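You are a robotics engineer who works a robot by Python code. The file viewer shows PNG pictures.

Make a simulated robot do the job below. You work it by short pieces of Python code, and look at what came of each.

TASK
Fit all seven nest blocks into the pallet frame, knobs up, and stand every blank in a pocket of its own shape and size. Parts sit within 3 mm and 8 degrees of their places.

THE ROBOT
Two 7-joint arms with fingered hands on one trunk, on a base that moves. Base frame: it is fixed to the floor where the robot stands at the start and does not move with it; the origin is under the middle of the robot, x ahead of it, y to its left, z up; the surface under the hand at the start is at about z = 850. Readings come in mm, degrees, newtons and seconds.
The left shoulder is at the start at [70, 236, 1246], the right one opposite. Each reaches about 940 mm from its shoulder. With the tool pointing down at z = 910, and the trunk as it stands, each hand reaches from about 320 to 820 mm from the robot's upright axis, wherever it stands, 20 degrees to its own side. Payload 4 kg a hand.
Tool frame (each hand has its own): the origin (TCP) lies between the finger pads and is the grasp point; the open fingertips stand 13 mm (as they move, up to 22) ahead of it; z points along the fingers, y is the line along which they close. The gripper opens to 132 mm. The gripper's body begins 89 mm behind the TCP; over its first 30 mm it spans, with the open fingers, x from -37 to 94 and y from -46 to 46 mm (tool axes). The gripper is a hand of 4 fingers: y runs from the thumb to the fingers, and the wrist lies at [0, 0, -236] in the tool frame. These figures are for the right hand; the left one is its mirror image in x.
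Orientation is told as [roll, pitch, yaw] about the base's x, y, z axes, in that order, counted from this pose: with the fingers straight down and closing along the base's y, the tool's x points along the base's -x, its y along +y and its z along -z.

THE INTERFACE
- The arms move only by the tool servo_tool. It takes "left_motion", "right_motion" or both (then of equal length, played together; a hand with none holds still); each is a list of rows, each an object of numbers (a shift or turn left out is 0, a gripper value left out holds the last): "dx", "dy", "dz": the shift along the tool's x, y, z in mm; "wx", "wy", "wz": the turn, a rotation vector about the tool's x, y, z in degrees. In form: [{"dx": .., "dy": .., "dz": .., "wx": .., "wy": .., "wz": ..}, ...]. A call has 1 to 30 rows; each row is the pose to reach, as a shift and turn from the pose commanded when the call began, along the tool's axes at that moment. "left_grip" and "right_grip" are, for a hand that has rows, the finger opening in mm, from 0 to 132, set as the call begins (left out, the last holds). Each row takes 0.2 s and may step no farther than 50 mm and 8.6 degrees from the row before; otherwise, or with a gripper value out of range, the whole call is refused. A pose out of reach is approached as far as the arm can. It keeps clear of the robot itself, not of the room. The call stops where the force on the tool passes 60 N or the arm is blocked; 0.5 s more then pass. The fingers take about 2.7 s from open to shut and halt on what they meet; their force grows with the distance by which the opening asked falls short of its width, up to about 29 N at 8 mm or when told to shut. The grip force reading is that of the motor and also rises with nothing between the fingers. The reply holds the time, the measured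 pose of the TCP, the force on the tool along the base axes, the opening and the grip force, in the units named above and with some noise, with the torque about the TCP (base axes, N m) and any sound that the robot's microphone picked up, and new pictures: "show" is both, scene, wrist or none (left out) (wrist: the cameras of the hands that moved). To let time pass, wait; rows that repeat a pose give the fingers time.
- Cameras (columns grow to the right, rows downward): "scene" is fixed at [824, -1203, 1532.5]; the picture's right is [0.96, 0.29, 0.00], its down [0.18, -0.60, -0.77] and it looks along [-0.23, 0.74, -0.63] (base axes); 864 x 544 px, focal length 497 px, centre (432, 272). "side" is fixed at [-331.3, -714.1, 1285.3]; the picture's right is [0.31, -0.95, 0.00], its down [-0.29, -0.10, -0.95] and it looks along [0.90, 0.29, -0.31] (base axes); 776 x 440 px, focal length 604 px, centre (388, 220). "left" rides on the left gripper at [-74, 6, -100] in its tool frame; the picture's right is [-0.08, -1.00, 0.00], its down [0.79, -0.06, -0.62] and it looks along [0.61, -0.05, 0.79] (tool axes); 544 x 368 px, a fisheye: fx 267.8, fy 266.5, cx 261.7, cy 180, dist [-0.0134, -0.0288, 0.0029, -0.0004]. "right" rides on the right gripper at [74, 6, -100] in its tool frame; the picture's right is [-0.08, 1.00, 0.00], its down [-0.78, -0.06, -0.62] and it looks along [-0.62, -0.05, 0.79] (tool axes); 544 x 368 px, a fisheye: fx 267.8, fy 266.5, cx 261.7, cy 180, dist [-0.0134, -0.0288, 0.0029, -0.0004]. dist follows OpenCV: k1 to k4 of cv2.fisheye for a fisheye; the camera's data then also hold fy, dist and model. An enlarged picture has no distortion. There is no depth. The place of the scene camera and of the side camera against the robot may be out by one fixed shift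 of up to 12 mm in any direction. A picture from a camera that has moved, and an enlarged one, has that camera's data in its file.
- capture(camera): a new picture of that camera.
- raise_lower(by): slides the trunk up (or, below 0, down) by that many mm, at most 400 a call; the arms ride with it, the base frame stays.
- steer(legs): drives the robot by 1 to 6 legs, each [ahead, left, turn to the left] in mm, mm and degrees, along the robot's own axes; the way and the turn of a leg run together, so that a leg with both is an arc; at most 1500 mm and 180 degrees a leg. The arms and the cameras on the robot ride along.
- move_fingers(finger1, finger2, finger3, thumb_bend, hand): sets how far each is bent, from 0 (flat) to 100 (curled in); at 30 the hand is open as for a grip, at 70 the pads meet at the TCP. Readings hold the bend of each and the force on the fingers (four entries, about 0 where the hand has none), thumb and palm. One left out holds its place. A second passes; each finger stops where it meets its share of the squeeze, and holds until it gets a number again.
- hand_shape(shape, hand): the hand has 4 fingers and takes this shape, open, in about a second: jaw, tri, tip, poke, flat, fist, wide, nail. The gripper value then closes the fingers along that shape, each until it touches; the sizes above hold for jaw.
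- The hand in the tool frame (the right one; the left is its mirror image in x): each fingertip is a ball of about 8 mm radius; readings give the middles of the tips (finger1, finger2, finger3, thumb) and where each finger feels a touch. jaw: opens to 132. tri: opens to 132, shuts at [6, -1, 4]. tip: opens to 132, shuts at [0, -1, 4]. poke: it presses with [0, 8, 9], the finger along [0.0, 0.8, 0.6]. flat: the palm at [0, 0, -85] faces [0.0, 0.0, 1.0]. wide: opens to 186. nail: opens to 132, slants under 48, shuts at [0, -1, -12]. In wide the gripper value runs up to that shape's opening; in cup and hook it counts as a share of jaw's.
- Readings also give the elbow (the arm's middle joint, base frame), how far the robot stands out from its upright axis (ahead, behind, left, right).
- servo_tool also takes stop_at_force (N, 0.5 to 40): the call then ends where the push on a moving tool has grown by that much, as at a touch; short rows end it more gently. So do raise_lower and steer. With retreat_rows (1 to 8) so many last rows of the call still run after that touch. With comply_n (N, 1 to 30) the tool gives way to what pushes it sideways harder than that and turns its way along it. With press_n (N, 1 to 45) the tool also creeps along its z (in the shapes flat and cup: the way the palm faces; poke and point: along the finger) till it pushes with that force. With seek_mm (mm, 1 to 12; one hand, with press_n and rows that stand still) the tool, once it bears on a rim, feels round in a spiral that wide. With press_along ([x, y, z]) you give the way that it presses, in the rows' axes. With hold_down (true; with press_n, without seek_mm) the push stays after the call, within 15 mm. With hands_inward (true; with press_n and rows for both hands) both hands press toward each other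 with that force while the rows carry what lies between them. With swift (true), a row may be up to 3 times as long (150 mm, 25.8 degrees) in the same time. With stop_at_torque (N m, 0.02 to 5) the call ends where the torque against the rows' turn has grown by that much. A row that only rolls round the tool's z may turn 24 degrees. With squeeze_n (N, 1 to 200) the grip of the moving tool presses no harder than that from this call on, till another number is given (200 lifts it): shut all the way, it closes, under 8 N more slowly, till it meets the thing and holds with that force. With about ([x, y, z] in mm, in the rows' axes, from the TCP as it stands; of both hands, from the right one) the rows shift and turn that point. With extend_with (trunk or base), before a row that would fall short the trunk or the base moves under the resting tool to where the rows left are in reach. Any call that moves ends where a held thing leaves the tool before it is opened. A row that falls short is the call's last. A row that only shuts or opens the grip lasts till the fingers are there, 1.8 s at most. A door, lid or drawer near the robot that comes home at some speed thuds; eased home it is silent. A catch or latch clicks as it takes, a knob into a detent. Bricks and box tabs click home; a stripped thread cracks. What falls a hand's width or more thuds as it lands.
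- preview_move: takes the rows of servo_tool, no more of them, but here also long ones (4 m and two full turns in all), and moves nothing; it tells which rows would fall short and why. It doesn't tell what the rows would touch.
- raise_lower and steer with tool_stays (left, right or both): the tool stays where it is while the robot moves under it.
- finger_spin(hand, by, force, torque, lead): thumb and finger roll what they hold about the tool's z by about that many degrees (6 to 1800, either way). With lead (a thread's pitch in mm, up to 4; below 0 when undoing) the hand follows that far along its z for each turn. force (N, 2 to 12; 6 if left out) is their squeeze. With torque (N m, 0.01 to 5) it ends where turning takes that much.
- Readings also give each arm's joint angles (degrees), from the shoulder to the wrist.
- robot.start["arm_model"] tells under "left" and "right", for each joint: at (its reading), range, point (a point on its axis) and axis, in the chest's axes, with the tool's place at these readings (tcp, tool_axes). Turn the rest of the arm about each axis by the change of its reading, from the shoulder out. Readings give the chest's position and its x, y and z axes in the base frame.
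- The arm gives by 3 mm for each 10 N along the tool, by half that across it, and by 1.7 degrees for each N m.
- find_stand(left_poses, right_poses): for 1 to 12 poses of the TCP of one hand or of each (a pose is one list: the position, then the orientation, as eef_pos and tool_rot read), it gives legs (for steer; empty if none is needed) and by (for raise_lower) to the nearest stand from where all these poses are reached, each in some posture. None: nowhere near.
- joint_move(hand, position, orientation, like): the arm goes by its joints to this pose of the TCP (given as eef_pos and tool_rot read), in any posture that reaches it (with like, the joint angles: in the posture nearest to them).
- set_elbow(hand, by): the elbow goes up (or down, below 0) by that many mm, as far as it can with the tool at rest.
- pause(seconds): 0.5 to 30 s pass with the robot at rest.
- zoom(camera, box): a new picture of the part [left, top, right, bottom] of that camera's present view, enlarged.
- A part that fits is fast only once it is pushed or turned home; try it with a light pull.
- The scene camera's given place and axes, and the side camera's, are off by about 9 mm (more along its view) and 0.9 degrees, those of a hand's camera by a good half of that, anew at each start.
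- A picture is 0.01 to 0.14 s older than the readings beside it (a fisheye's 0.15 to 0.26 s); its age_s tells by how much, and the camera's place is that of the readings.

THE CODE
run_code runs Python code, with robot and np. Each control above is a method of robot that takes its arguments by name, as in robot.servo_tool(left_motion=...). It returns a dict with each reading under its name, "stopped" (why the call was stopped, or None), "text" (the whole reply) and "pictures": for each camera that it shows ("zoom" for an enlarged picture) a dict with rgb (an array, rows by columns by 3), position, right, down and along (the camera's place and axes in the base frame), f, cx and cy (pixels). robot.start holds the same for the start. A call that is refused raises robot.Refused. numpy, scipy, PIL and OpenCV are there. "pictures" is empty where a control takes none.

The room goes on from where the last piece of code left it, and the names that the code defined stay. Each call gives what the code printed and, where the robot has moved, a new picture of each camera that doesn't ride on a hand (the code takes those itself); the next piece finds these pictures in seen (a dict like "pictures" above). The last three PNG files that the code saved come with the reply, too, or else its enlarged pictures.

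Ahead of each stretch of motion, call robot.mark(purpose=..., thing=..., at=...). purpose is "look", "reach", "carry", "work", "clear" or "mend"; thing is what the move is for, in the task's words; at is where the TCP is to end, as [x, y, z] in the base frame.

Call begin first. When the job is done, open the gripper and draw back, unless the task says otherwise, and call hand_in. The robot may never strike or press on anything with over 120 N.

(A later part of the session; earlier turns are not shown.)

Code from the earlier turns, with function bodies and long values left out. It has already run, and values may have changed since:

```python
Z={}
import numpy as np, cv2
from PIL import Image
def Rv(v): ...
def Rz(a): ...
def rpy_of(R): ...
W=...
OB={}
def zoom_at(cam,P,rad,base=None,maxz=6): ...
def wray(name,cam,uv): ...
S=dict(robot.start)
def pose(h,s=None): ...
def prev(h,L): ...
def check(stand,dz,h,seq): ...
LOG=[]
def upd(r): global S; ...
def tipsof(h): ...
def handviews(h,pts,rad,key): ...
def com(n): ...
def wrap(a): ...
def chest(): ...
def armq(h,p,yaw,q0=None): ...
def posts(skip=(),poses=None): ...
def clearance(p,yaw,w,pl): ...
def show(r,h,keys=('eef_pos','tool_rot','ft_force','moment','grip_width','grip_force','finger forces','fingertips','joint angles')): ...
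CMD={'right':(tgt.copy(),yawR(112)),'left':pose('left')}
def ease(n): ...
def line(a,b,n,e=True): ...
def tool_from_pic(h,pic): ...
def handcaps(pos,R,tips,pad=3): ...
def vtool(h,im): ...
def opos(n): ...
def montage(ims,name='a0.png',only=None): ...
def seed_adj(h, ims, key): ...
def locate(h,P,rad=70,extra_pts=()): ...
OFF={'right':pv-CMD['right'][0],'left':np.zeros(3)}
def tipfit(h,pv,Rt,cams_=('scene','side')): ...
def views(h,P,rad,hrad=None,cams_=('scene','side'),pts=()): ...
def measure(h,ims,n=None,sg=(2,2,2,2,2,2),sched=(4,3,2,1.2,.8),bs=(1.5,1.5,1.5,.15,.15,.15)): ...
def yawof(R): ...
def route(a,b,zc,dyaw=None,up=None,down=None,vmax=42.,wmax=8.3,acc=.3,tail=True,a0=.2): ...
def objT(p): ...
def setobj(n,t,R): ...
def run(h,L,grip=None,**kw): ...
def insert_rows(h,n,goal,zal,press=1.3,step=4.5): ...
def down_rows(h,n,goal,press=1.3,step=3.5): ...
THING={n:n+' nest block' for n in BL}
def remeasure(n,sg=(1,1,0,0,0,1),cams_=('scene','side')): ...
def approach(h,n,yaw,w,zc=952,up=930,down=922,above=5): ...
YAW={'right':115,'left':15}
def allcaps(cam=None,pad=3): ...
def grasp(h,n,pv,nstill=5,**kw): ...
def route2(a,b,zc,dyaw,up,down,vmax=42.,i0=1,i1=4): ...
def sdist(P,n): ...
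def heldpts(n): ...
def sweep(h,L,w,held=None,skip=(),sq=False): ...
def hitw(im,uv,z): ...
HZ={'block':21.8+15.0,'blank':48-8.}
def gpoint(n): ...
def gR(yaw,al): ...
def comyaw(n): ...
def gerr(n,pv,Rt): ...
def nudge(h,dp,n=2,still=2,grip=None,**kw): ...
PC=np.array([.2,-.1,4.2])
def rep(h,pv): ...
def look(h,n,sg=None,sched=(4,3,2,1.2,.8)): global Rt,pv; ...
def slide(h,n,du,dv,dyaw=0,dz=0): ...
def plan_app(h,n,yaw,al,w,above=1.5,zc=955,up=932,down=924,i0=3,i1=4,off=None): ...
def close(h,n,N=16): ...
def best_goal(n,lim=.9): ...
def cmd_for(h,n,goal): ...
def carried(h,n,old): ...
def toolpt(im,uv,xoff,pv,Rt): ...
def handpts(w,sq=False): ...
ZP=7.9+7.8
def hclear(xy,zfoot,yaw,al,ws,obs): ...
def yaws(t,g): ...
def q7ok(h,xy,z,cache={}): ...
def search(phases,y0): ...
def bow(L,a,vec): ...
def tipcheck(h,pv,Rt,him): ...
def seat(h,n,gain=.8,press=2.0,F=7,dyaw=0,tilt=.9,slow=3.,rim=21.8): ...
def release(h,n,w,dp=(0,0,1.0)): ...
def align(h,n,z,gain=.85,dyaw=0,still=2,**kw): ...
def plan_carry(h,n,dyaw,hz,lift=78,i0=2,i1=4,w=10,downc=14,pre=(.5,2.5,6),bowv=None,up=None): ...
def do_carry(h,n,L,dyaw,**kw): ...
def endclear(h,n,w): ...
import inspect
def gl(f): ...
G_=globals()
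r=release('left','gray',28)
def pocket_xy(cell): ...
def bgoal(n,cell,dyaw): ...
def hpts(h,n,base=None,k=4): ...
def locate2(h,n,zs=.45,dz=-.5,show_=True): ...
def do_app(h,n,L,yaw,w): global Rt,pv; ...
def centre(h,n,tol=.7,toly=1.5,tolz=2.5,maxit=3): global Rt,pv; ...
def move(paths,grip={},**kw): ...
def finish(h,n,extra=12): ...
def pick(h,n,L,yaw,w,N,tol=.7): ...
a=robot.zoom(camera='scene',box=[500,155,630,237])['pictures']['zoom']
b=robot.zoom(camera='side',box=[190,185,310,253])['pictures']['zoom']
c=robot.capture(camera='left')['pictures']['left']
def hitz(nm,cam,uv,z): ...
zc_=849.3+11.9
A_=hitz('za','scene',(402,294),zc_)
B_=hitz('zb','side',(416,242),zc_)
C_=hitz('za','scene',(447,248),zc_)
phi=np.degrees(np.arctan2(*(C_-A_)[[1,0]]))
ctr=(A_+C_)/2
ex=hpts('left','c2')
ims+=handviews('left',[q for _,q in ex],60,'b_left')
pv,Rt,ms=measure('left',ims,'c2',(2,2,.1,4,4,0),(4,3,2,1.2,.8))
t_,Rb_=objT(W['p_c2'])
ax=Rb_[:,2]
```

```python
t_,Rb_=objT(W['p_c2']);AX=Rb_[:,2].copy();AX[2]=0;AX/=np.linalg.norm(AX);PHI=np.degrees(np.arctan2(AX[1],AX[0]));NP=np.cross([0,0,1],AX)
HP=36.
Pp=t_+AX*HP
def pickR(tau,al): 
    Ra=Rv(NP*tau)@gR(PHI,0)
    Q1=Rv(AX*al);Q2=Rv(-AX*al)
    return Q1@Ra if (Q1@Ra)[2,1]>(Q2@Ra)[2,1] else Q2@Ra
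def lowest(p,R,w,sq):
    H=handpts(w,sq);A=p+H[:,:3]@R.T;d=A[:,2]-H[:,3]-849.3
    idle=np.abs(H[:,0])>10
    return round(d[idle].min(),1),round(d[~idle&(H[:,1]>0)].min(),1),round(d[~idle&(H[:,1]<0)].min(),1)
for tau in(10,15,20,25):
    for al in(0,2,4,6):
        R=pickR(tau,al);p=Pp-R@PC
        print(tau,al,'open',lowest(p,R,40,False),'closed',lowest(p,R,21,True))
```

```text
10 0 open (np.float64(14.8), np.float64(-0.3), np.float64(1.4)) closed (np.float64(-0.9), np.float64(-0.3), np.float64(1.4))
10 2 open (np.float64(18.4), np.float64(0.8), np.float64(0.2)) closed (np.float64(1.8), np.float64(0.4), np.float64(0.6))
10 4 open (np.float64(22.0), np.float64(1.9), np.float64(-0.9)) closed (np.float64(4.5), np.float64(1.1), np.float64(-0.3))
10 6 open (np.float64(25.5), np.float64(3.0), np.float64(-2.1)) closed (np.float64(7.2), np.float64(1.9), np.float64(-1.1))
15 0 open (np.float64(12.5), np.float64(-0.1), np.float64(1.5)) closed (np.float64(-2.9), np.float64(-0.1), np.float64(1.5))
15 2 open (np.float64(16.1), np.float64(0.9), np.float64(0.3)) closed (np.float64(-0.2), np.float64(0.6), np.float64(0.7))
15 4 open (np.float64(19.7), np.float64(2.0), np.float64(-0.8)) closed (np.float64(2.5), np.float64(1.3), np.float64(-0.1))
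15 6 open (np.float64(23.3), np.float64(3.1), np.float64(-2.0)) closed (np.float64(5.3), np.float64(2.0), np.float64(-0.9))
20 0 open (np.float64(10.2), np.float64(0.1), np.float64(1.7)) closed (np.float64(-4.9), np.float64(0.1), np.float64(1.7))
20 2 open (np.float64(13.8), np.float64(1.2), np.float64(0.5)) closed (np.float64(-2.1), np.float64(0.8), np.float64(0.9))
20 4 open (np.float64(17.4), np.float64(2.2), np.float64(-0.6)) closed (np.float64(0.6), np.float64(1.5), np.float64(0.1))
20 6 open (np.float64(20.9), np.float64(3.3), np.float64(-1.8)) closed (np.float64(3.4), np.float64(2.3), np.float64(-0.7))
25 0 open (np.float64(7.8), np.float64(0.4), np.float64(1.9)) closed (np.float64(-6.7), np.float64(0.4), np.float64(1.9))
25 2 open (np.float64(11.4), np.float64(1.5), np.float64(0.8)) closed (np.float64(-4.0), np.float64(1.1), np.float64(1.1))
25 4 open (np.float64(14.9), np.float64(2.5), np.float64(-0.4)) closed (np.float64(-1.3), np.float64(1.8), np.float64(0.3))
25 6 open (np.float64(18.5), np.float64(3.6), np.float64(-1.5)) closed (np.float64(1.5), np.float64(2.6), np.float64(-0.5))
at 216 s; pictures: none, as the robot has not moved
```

```python
TAU,AL=20,3
Rp_=pickR(TAU,AL);pp_=Pp+[0,0,.3]-Rp_@PC
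print(pp_,rpy_of(Rp_))
def swing(P0,Ra,P1,dpsi,ang=90,n=13):
    out=[]
    for s in np.linspace(0,1,n+1)[1:]:
        R=Rz(dpsi*s)@Rv(-NP*ang*s)@Ra;P=P0+(P1-P0)*s;P[2]=P0[2]+(P1[2]-P0[2])*min(1,s*1.8)
        out.append((P-R@PC,R))
    return out
def bodypts():
    P=[]
    for x in(-40,0,40):
        for y in(-46,0,46):
            for z in(-89,-115,-138):P.append([x*.75,y*.78,z,10])
    P+=[[0,0,-165,42],[0,0,-195,42],[0,0,-236,56],[-74,6,-100,24],[-60,6,-130,15]]
    return np.array(P,float)
def bclear(p,R,skip=('c2',)):
    H=np.vstack([bodypts(),handpts(21,True),handpts(40)]);A=p+H[:,:3]@R.T
    o=[(round(float((A[:,2]-H[:,3]).min()-849.3),1),'table')]
    o+=[(round(float((sdist(A,m)-H[:,3]).min()),1),m) for m in OB if m not in skip]
    return sorted(o)[:3]
app=line(CMD['left'],(pp_,Rp_),4,False)
for P1 in([823,-7],[800,10],[780,20]):
  for dpsi in(0,-25,-45,-65):
    sw=swing(Pp.copy(),Rp_,np.r_[P1,849.3+HP],dpsi,n=12)
    back=line(sw[-1],(np.r_[P1,849.3+HP+4],gR(PHI+dpsi,3)),6,False)
    t=prev('left',app+sw+back)
    print(P1,dpsi,bclear(*sw[-1]),t.split('\n')[0][:260])
```

```text
[823.73  -5.94 865.37] [ 3.19 19.97 74.64]
[823, -7] 0 [(-6.1, 'q1'), (5.6, 'table'), (65.6, 'frame')] every row is in reach
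[823, -7] -25 [(-8.8, 'q1'), (5.6, 'table'), (53.8, 'green')] every row is in reach
[823, -7] -45 [(-8.6, 'q1'), (5.6, 'table'), (12.3, 'red')] every row is in reach
[823, -7] -65 [(5.6, 'table'), (16.6, 'q1'), (25.0, 'c1')] every row is in reach
[800, 10] 0 [(-7.6, 'q1'), (5.6, 'table'), (57.0, 'frame')] left hand would fall short: row 15, 16 (row 15: joint 3, 5 at its end (1 is at the shoulder); short by 3.0 mm and 6.0 degrees; another posture of the arm reaches the last pose; with extend_with the robot looks for a place from which the rows are in reach)
[800, 10] -25 [(-8.8, 'q1'), (5.6, 'table'), (39.6, 'red')] left hand would fall short: row 16 (row 16: joint 3, 5 at its end (1 is at the shoulder); short by 3.0 mm and 7.0 degrees; another posture of the arm reaches the last pose; with extend_with the robot looks for a place from which the rows are in reach)
[800, 10] -45 [(5.6, 'table'), (7.7, 'red'), (9.9, 'q1')] every row is in reach
[800, 10] -65 [(5.6, 'table'), (27.9, 'c1'), (30.7, 'q1')] left hand would fall short: row 16 (row 16: joint 3, 7 at its end (1 is at the shoulder); short by 2.0 mm and 4.0 degrees; another posture of the arm reaches the last pose; with extend_with the robot looks for a place from which the rows are in reach)
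[780, 20] 0 [(-4.3, 'q1'), (5.6, 'table'), (51.5, 'frame')] left hand would fall short: row 15, 16, 17 (row 15: joint 3, 5 at its end (1 is at the shoulder); short by 5.0 mm and 7.0 degrees; another posture of the arm reaches the last pose; with extend_with the robot looks for a place from which the rows are in reach)
[780, 20] -25 [(-2.6, 'q1'), (5.6, 'table'), (25.8, 'red')] left hand would fall short: row 16, 17 (row 16: joint 3, 5 at its end (1 is at the shoulder); short by 6.0 mm and 9.0 degrees; another posture of the arm reaches the last pose; with extend_with the robot looks for a place from which the rows are in reach)
[780, 20] -45 [(3.0, 'c1'), (5.6, 'table'), (9.0, 'red')] left hand would fall short: row 16 (row 16: joint 3, 5 at its end (1 is at the shoulder); short by 3.0 mm and 5.0 degrees; another posture of the arm reaches the last pose; with extend_with the robot looks for a place from which the rows are in reach)
[780, 20] -65 [(5.6, 'table'), (30.7, 'q1'), (32.4, 'c1')] left hand would fall short: row 15, 16, 17 (row 15: joint 3 at its end (1 is at the shoulder); short by 2.0 mm and 4.0 degrees; another posture of the arm reaches the last pose; with extend_with the robot looks for a place from which the rows are in reach)
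at 216 s; pictures: scene, side
```

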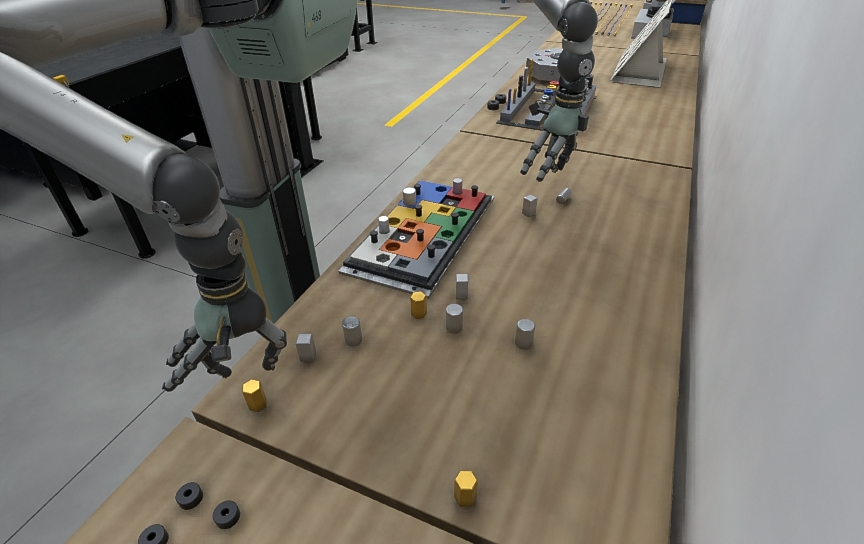

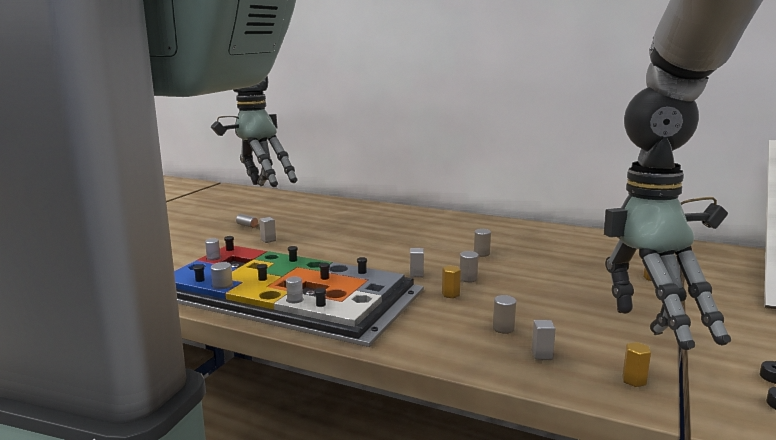

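```python
for P1 in([835,-5],[850,-5],[850,15],[865,0]):
  for dpsi in(-55,-65,-75):
    res_=[]
    for ang in(90,98):
        sw=swing(Pp.copy(),Rp_,np.r_[P1,849.3+HP],dpsi,ang,n=12)
        back=line(sw[-1],(np.r_[P1,849.3+HP+4],gR(70,3)),6,False)
        t=prev('left',app+sw+back);res_.append(t.split('\n')[0][:110])
        if ang==90:bc=bclear(*sw[-1])
    print(P1,dpsi,bc,res_)
def placeclear(n,cell,yaw,al,hz,w):
    xy,_=pocket_xy(cell);R=gR(yaw,al);p=np.r_[xy,849.3+ZP+hz]-R@PC;o=[]
    for H in(handpts(w[0],True),handpts(w[1])):
        A=p+H[:,:3]@R.T;o+=[(round(float((sdist(A,m)-H[:,3]).min()),1),m) for m in OB if m!=n and np.linalg.norm(opos(m)[:2]-xy)<220]
    return min(o)
for yaw in range(-60,200,15): print(yaw,placeclear('c2',(3,5),yaw,3,40,(21,36)),placeclear('c2',(3,5),yaw,3,36,(21,36)))
```

```text
[835, -5] -55 [(4.0, 'q1'), (5.6, 'table'), (12.8, 'red')] ['every row is in reach', 'every row is in reach']
[835, -5] -65 [(5.6, 'table'), (24.4, 'q1'), (27.8, 'red')] ['every row is in reach', 'left hand would fall short: row 16 (row 16: joint 3, 7 at its end (1 is at the shoulder); short by 1.0 mm and ']
[835, -5] -75 [(5.6, 'table'), (32.9, 'q1'), (49.1, 'frame')] ['every row is in reach', 'left hand would fall short: row 16, 17 (row 16: joint 3, 7 at its end (1 is at the shoulder); short by 1.0 mm ']
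[850, -5] -55 [(5.6, 'table'), (6.2, 'q1'), (18.1, 'red')] ['every row is in reach', 'every row is in reach']
[850, -5] -65 [(5.6, 'table'), (15.3, 'q1'), (31.4, 'red')] ['every row is in reach', 'every row is in reach']
[850, -5] -75 [(5.6, 'table'), (31.3, 'q1'), (57.7, 'red')] ['every row is in reach', 'left hand would fall short: row 16 (row 16: joint 3, 7 at its end (1 is at the shoulder); short by 1.0 mm and ']
[850, 15] -55 [(5.6, 'table'), (16.7, 'q1'), (24.9, 'red')] ['every row is in reach', 'every row is in reach']
[850, 15] -65 [(5.6, 'table'), (31.5, 'q1'), (44.9, 'red')] ['every row is in reach', 'every row is in reach']
[850, 15] -75 [(5.6, 'table'), (43.1, 'q1'), (63.8, 'frame')] ['every row is in reach', 'left hand would fall short: row 16 (row 16: joint 3, 7 at its end (1 is at the shoulder); short by 1.0 mm and ']
[865, 0] -55 [(4.8, 'q1'), (5.6, 'table'), (26.4, 'red')] ['every row is in reach', 'every row is in reach']
[865, 0] -65 [(5.6, 'table'), (19.2, 'q1'), (38.5, 'red')] ['every row is in reach', 'every row is in reach']
[865, 0] -75 [(5.6, 'table'), (39.7, 'q1'), (66.2, 'red')] ['every row is in reach', 'every row is in reach']
-60 (13.8, 'yellow') (9.8, 'yellow')
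-45 (11.4, 'green') (9.8, 'green')
-30 (1.4, 'red') (-0.3, 'red')
-15 (-0.0, 'green') (-2.5, 'green')
0 (-2.6, 'c1') (-5.4, 'c1')
15 (-1.2, 'red') (-3.6, 'red')
30 (-3.4, 'c1') (-7.1, 'c1')
45 (1.9, 'c1') (0.5, 'c1')
60 (14.2, 'green') (10.2, 'green')
75 (14.2, 'green') (10.2, 'green')
90 (6.2, 'yellow') (3.2, 'yellow')
105 (8.4, 'yellow') (5.2, 'yellow')
120 (5.8, 'yellow') (2.1, 'yellow')
135 (9.0, 'yellow') (7.0, 'yellow')
150 (6.6, 'green') (5.0, 'green')
165 (2.8, 'green') (0.1, 'green')
180 (2.1, 'green') (-0.4, 'green')
195 (5.5, 'green') (3.5, 'green')
at 216 s; pictures: scene, side
```

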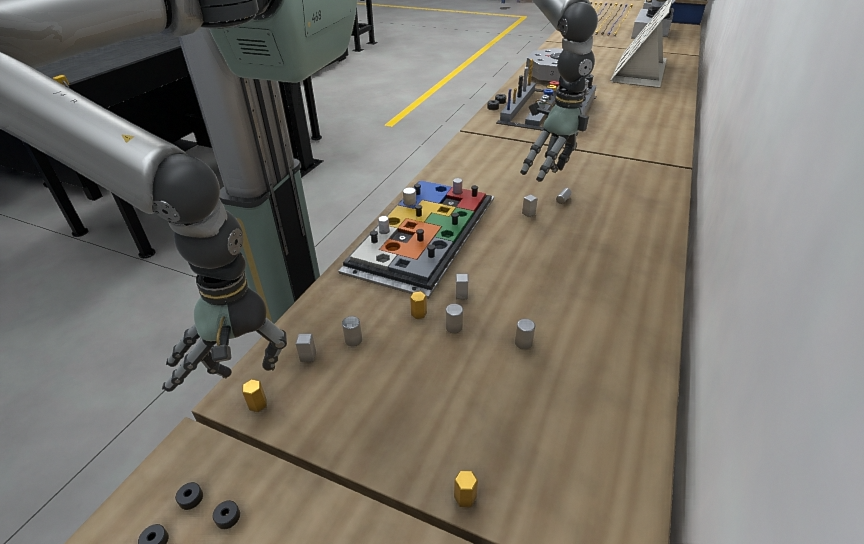

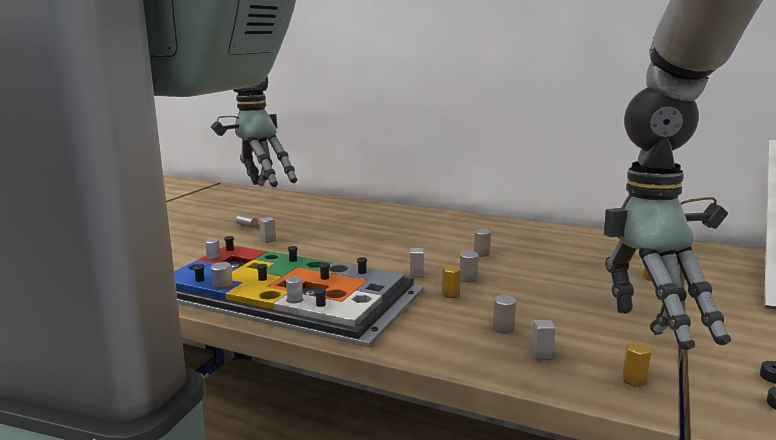

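```python
HZ['blank']=36.
YAW['left']=yawof(CMD['left'][1])
off_=np.array([0,1.3,-.8])
b_=(pp_+[0,0,2.5]-off_,Rp_)
L=route2(CMD['left'],b_,968,-76,968,900,i0=0,i1=3)
for p_,R_ in L: print(np.round(p_,1), np.round(rpy_of(R_),1), bclear(p_,R_,skip=()))
print(sweep('left',L,40),prev('left',L))
```

```text
[795.1 -67.1 968.5] [  3.7   0.6 146. ] [(62.3, 'q1'), (78.7, 'c2'), (102.2, 'table')]
[802.  -52.8 968.1] [  5.5   1.5 138.6] [(65.4, 'q1'), (77.9, 'c2'), (100.8, 'table')]
[809.4 -37.3 968. ] [  7.    2.9 131.1] [(69.1, 'q1'), (77.6, 'c2'), (100.0, 'table')]
[816.6 -22.2 965.3] [  8.1   4.7 123.7] [(72.3, 'q1'), (74.9, 'c2'), (96.7, 'table')]
[820.8 -13.3 951.6] [  8.8   6.8 116.3] [(62.1, 'c2'), (66.0, 'q1'), (82.6, 'table')]
[822.7  -9.4 935. ] [  9.1   9.2 108.9] [(46.5, 'c2'), (57.6, 'q1'), (66.0, 'table')]
[823.5  -7.7 917.9] [  8.8  11.6 101.5] [(32.4, 'c2'), (49.2, 'table'), (51.5, 'q1')]
[823.7  -7.2 900.7] [ 7.9 14.2 94. ] [(18.2, 'c2'), (32.6, 'table'), (47.4, 'q1')]
[823.7  -7.2 886. ] [ 6.5 16.6 86.4] [(7.2, 'c2'), (18.8, 'table'), (50.4, 'q1')]
[823.7  -7.2 876.5] [ 4.4 18.9 78.6] [(1.6, 'c2'), (10.6, 'table'), (59.0, 'q1')]
[823.7  -7.2 871.3] [ 3.2 20.  74.6] [(-0.9, 'c2'), (5.4, 'table'), (64.0, 'q1')]
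[823.7  -7.2 869.2] [ 3.2 20.  74.6] [(-1.5, 'c2'), (3.4, 'table'), (64.0, 'q1')]
[823.7  -7.2 868.7] [ 3.2 20.  74.6] [(-1.6, 'c2'), (2.8, 'table'), (64.0, 'q1')]
[823.7  -7.2 868.7] [ 3.2 20.  74.6] [(-1.6, 'c2'), (2.8, 'table'), (64.0, 'q1')]
[(8.6, 'c2', 'hand', 12)] every row is in reach
left fingertips at the last pose, as now bent (base frame): [[736.0, 45.0, 876.0], [818.0, -7.0, 865.0], [725.0, 3.0, 892.0], [838.0, -12.0, 866.0]]
at 216 s; pictures: scene, side
```

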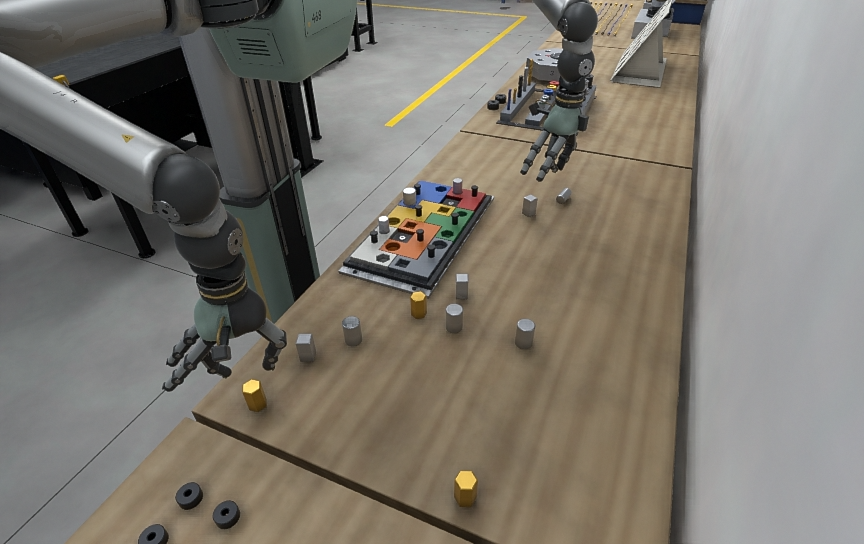

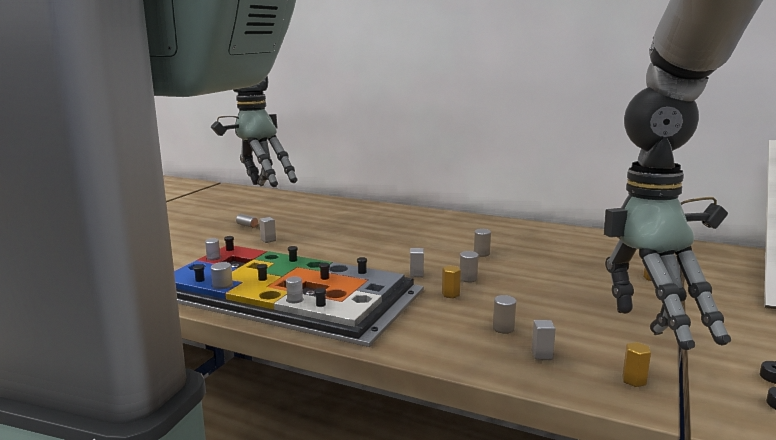

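```python
robot.mark(purpose='mend',thing=THING['c2'],at=[float(v) for v in pp_])
r=run('left',L,40);show(r,'left',('eef_pos','tool_rot','ft_force','grip_width','joint angles','fingertips'));YAW['left']=74.6
def loc3(h,n,P,rad=50,free=None):
    global pv,Rt
    key='b_'+h;ex=hpts(h,n)
    ims=handviews(h,[P],rad,key)+handviews(h,[q for _,q in ex],70,key);seed_adj(h,ims,key)
    for c in('scene','side'):
        pic=zoom_at(c,P,45)
        if pic is not None:ims.insert(1,dict(cam=c,pic=pic,objs=list(OB.values()),caps=allcaps(c)))
    pv,Rt,ms=measure(h,ims,n if free is not None else None,free if free is not None else (0,)*6,(5,4,3,2,1.2,.8),bs=(2.5,2.5,.8,.12,.12,.12))
    OFF[h]=pv-CMD[h][0];print('visual-reading',pv-pose(h)[0],[m for m,_ in ex]);return ims
ims=loc3('left','c2',Pp-AX*10)
e=gpoint('c2')-(pv+Rt@PC);print('grip point - pinch: along',e@AX,'across',e@NP,'up',e[2])
tipcheck('left',pv,Rt,ims[0])
montage(ims[:4])
```

```text
t 219.3 stopped: None | eef_pos [827.3, -8.2, 869.2] | tool_rot [3.1, 19.9, 74.8] | ft_force [-0.4, -1.0, -0.3] | grip_width 40.0 | joint angles [79.0, 20.4, -132.3, 40.2, -43.9, 45.0, -69.2] | fingertips [[-22.8, 101.4, -12.3], [0.0, 27.6, 5.1], [22.9, 103.1, -12.1], [0.0, -28.4, 2.7]]
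   ["left joints allow a turn about the tool's z of: [120.0, -260.0]"]
vTCP [825.52  -7.47 867.9 ] [ 2.93 19.99 74.92] -cmd [ 1.8  -0.24 -0.77]
visual-reading [-1.78  0.73 -1.3 ] ['q1', 'red', 'green', 'blue']
grip point - pinch: along 0.9669581738242743 across 2.1848814716776155 up -2.8361772513910637
tip 1 in tool [-0.26 28.15  5.3 ] {'scene': '6/17 med 0.56', 'side': '5/17 med 0.64', 'left': '17/17 med 0.08'}
tip 3 in tool [ -0.71 -29.26   2.61] {'scene': '6/17 med 0.66', 'side': '1/17 med 0.70', 'left': '17/17 med 0.08'}
at 219 s; pictures: scene, side, a1.png, a0.png
```

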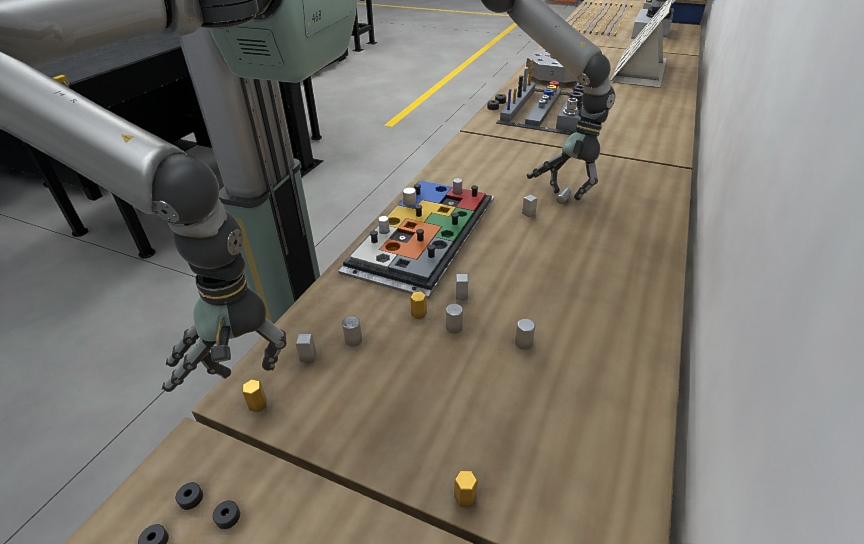

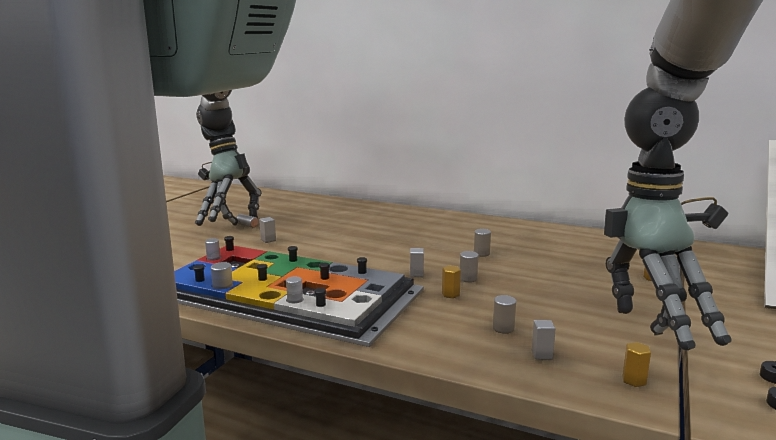

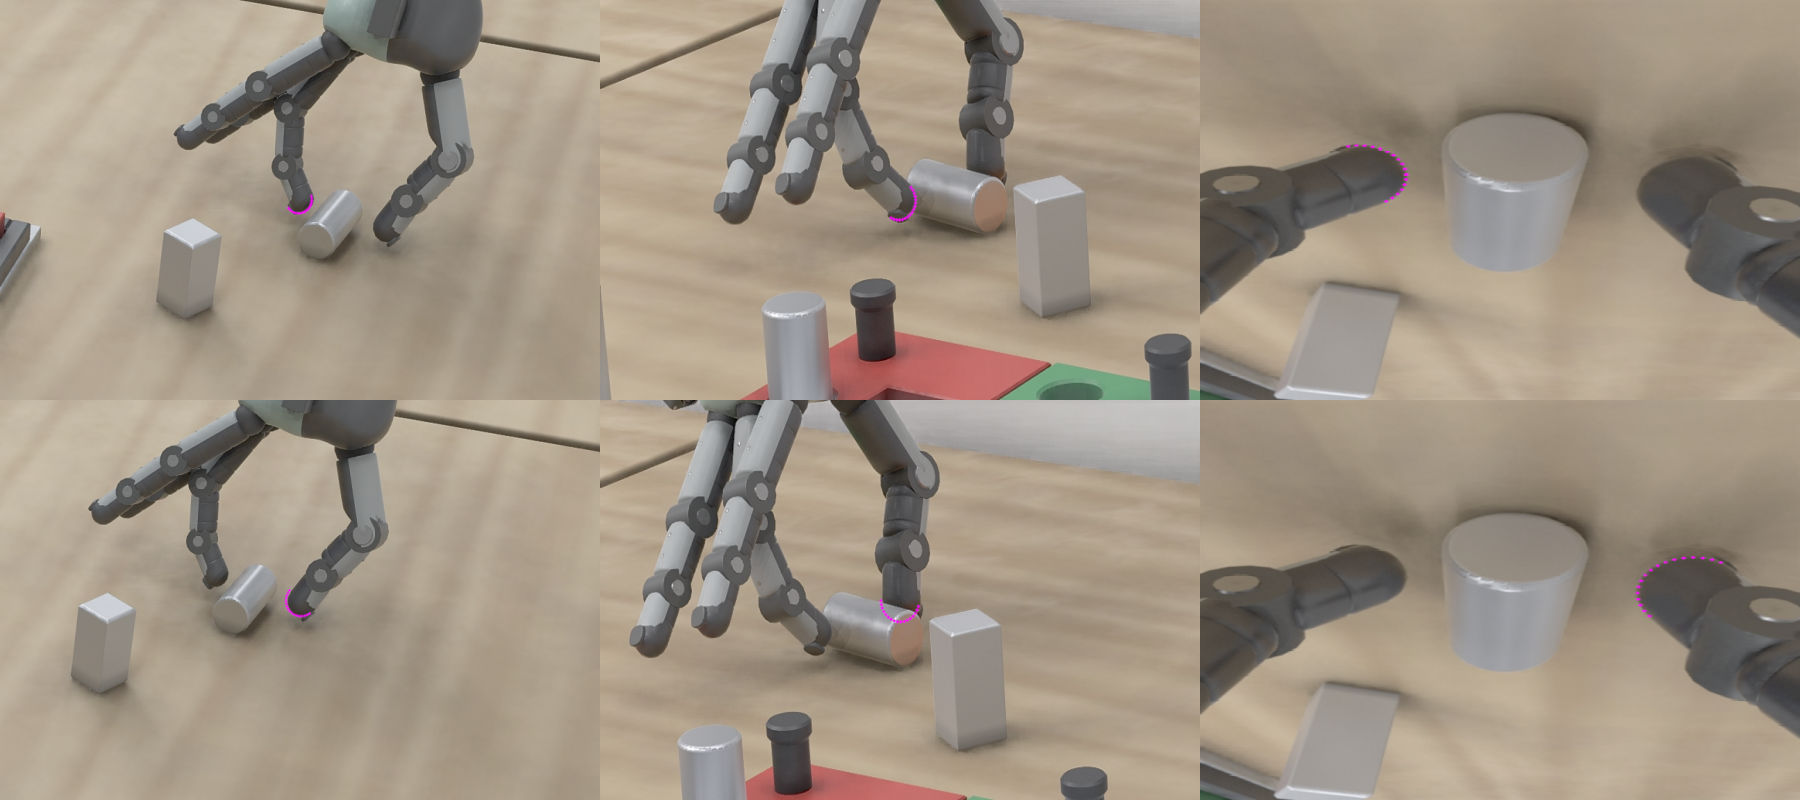

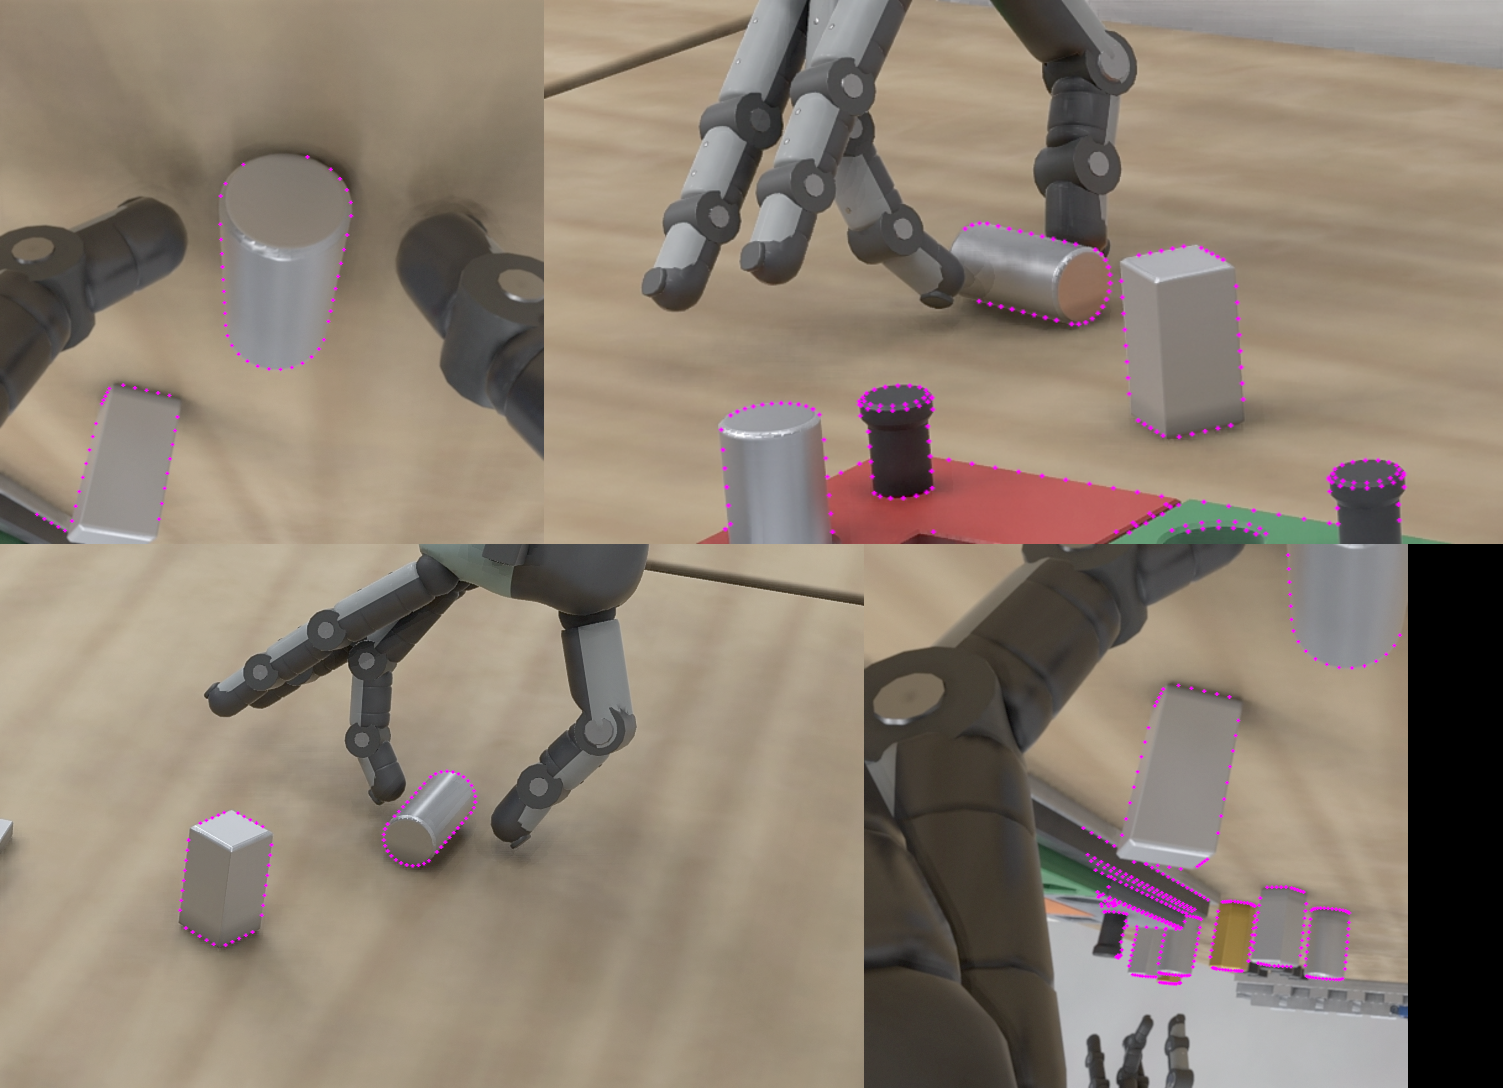

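```python
r=nudge('left',AX*.5+NP*1.7+np.array([0,0,-2.5]),1,2,stop_at_force=6);show(r,'left',('eef_pos','ft_force','finger forces'))
ims=loc3('left','c2',Pp-AX*10)
e=gpoint('c2')-(pv+Rt@PC);print('grip point - pinch: along',e@AX,'across',e@NP,'up',e[2], lowest(pv,Rt,40,False))
montage(ims[:3])
```

```text
t 220.0 stopped: None | eef_pos [826.9, -7.0, 865.9] | ft_force [-1.0, -0.6, 3.3] | finger forces [0.0, 0.0, 0.0, 0.1, 3.8, 0.1]
   ['left_touch: [-, -, -, [-5.9, -32.4, 13.7]]', "left joints allow a turn about the tool's z of: [120.0, -260.0]"]
vTCP [826.    -7.32 865.69] [ 2.72 20.   74.85] -cmd [ 3.76 -1.04 -0.48]
visual-reading [-0.9  -0.32 -0.21] ['q1', 'red', 'green', 'blue']
grip point - pinch: along 0.6806218530307406 across 2.6116732240025002 up -0.6209848024343501 (np.float64(15.4), np.float64(2.1), np.float64(0.8))
at 220 s; pictures: scene, side, a0.png
```

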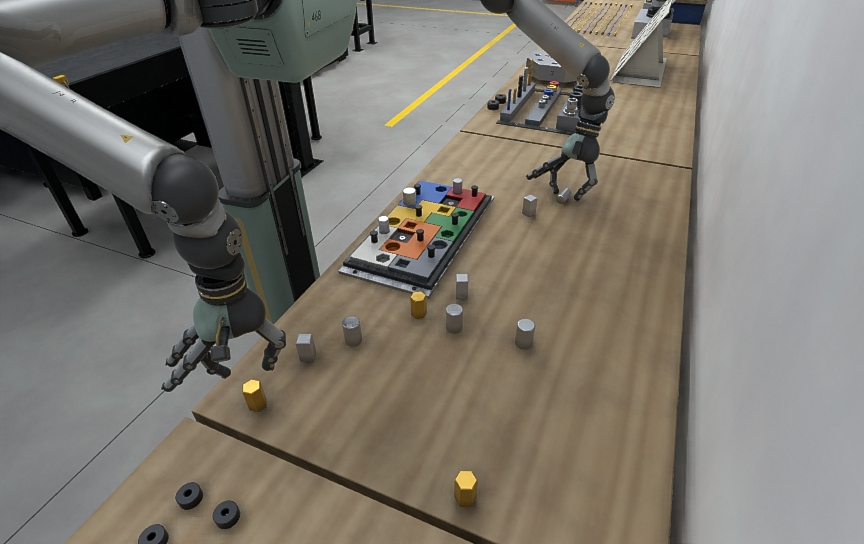

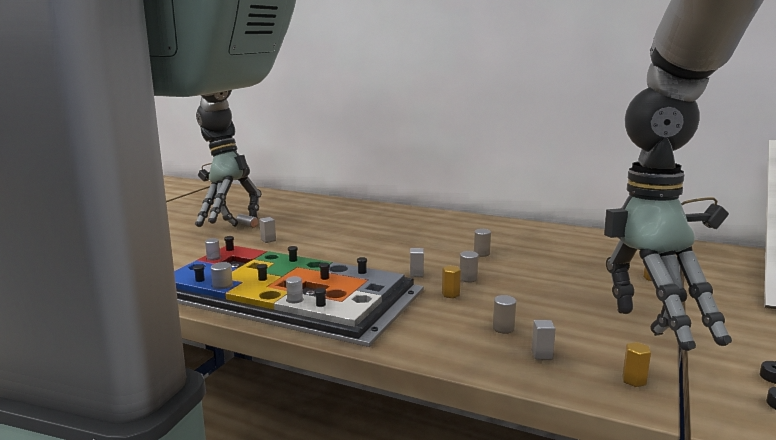

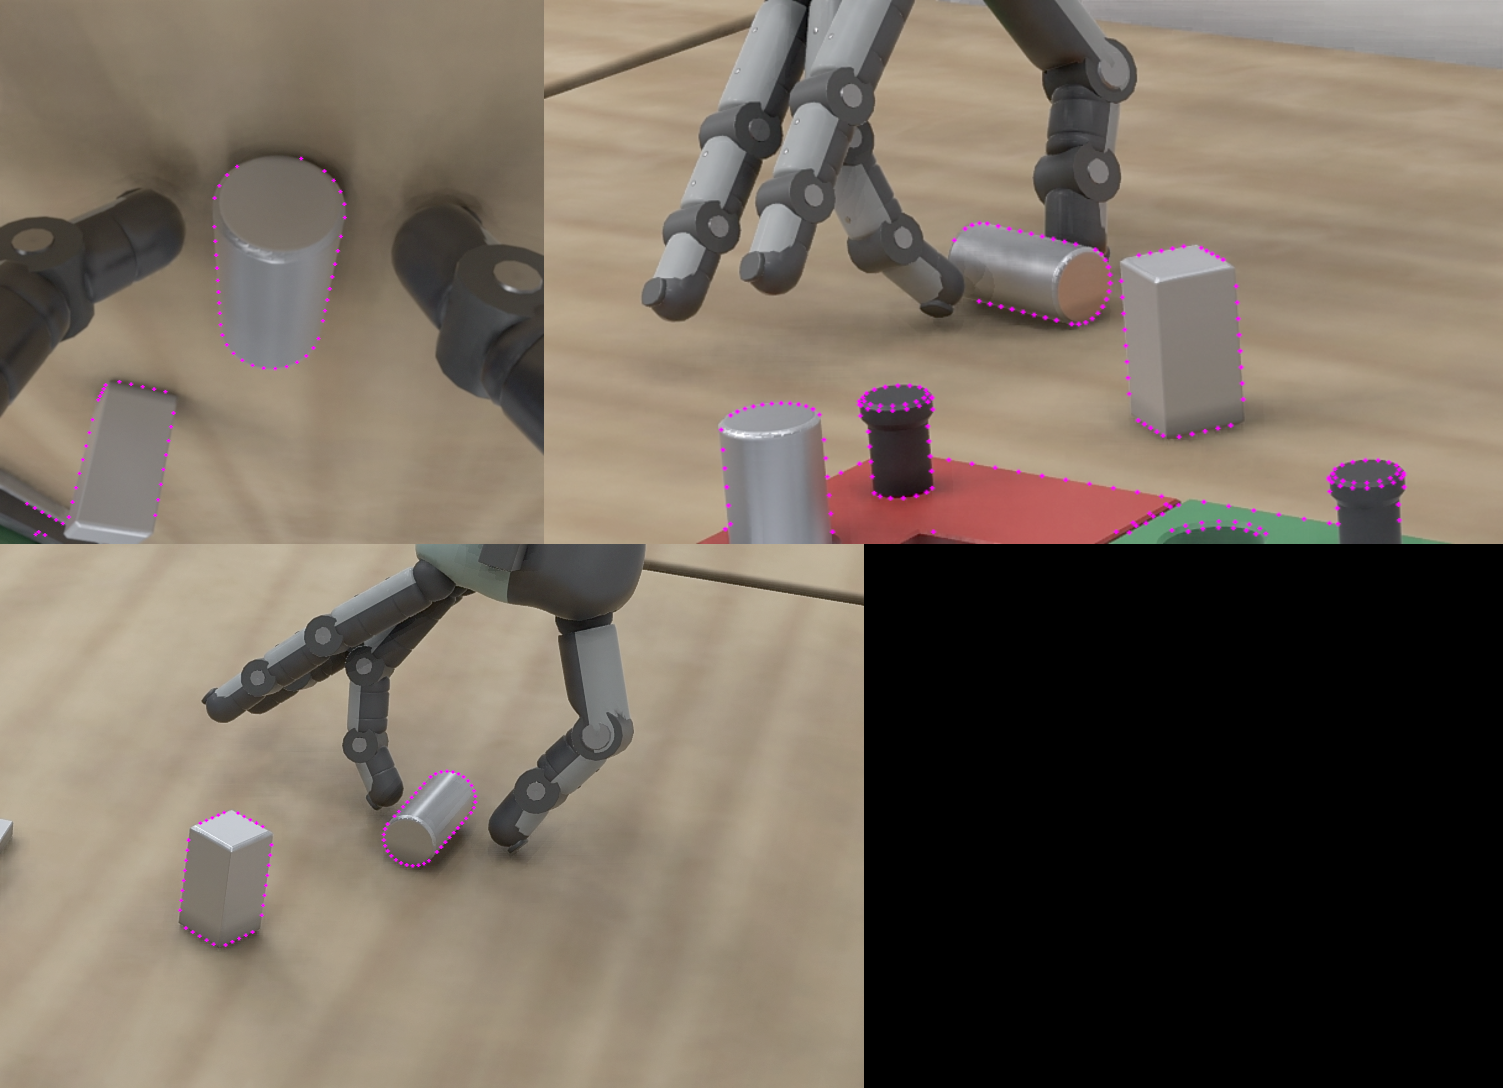

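```python
p_,R_=CMD['left'];Pc=p_+R_@PC
Rn=pickR(TAU,1.5)
robot.mark(purpose='mend',thing=THING['c2'],at=[float(v) for v in p_])
r=move({'left':[(Pc+[0,0,.3]-Rn@PC,Rn)]*2},{'left':0},squeeze_n=13);show(r,'left',('ft_force','grip_width','grip_force','finger forces'))
r=move({'left':[CMD['left']]},{'left':0},squeeze_n=13);show(r,'left',('ft_force','grip_width','grip_force','finger forces','fingertips'))
ims=loc3('left','c2',Pp-AX*10,free=(2,2,.5,2,2,0))
e=gpoint('c2')-(pv+Rt@PC);print('grip point - pinch: along',e@AX,'across',e@NP,'up',e[2])
montage(ims[:3])
```

```text
t 220.9 stopped: None | ft_force [-0.1, -1.1, 0.7] | grip_width 26.6 | grip_force 0.1 | finger forces [0.1, 0.5, 0.0, 0.0, 1.0, 0.1]
   ['left_touch: [-, [0.2, 12.9, 4.9], -, [-6.5, -26.2, 13.6]]', "left joints allow a turn about the tool's z of: [120.0, -270.0]"]
t 221.6 stopped: None | ft_force [0.5, 0.5, 0.0] | grip_width 20.0 | grip_force 5.6 | finger forces [0.0, 5.7, 0.0, 0.1, 6.9, 0.0] | fingertips [[-22.9, 99.6, -9.6], [0.8, 16.9, 5.3], [23.2, 99.1, -8.5], [0.1, -19.7, 2.7]]
   ['left_touch: [-, [-0.3, 11.0, 5.0], -, [-0.8, -13.2, 5.8]]', "left joints allow a turn about the tool's z of: [120.0, -270.0]"]
vTCP [825.3   -7.32 865.11] [ 1.5  19.87 74.41] -cmd [ 3.16 -1.07 -1.36]
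c2 [813.61 -42.67  11.63 -85.79  26.62   0.  ] sd [0.16 0.2  0.13 0.32 0.42 0.  ] {'left': '44/44 med 0.05', 'side': '26/32 med 0.18', 'scene': '27/33 med 0.24'}
visual-reading [-0.5  -0.22 -0.99] ['q1', 'red', 'green', 'blue']
grip point - pinch: along 0.3923772205849507 across 0.7248992439288416 up -0.18285608685005172
at 222 s; pictures: scene, side, a0.png
```

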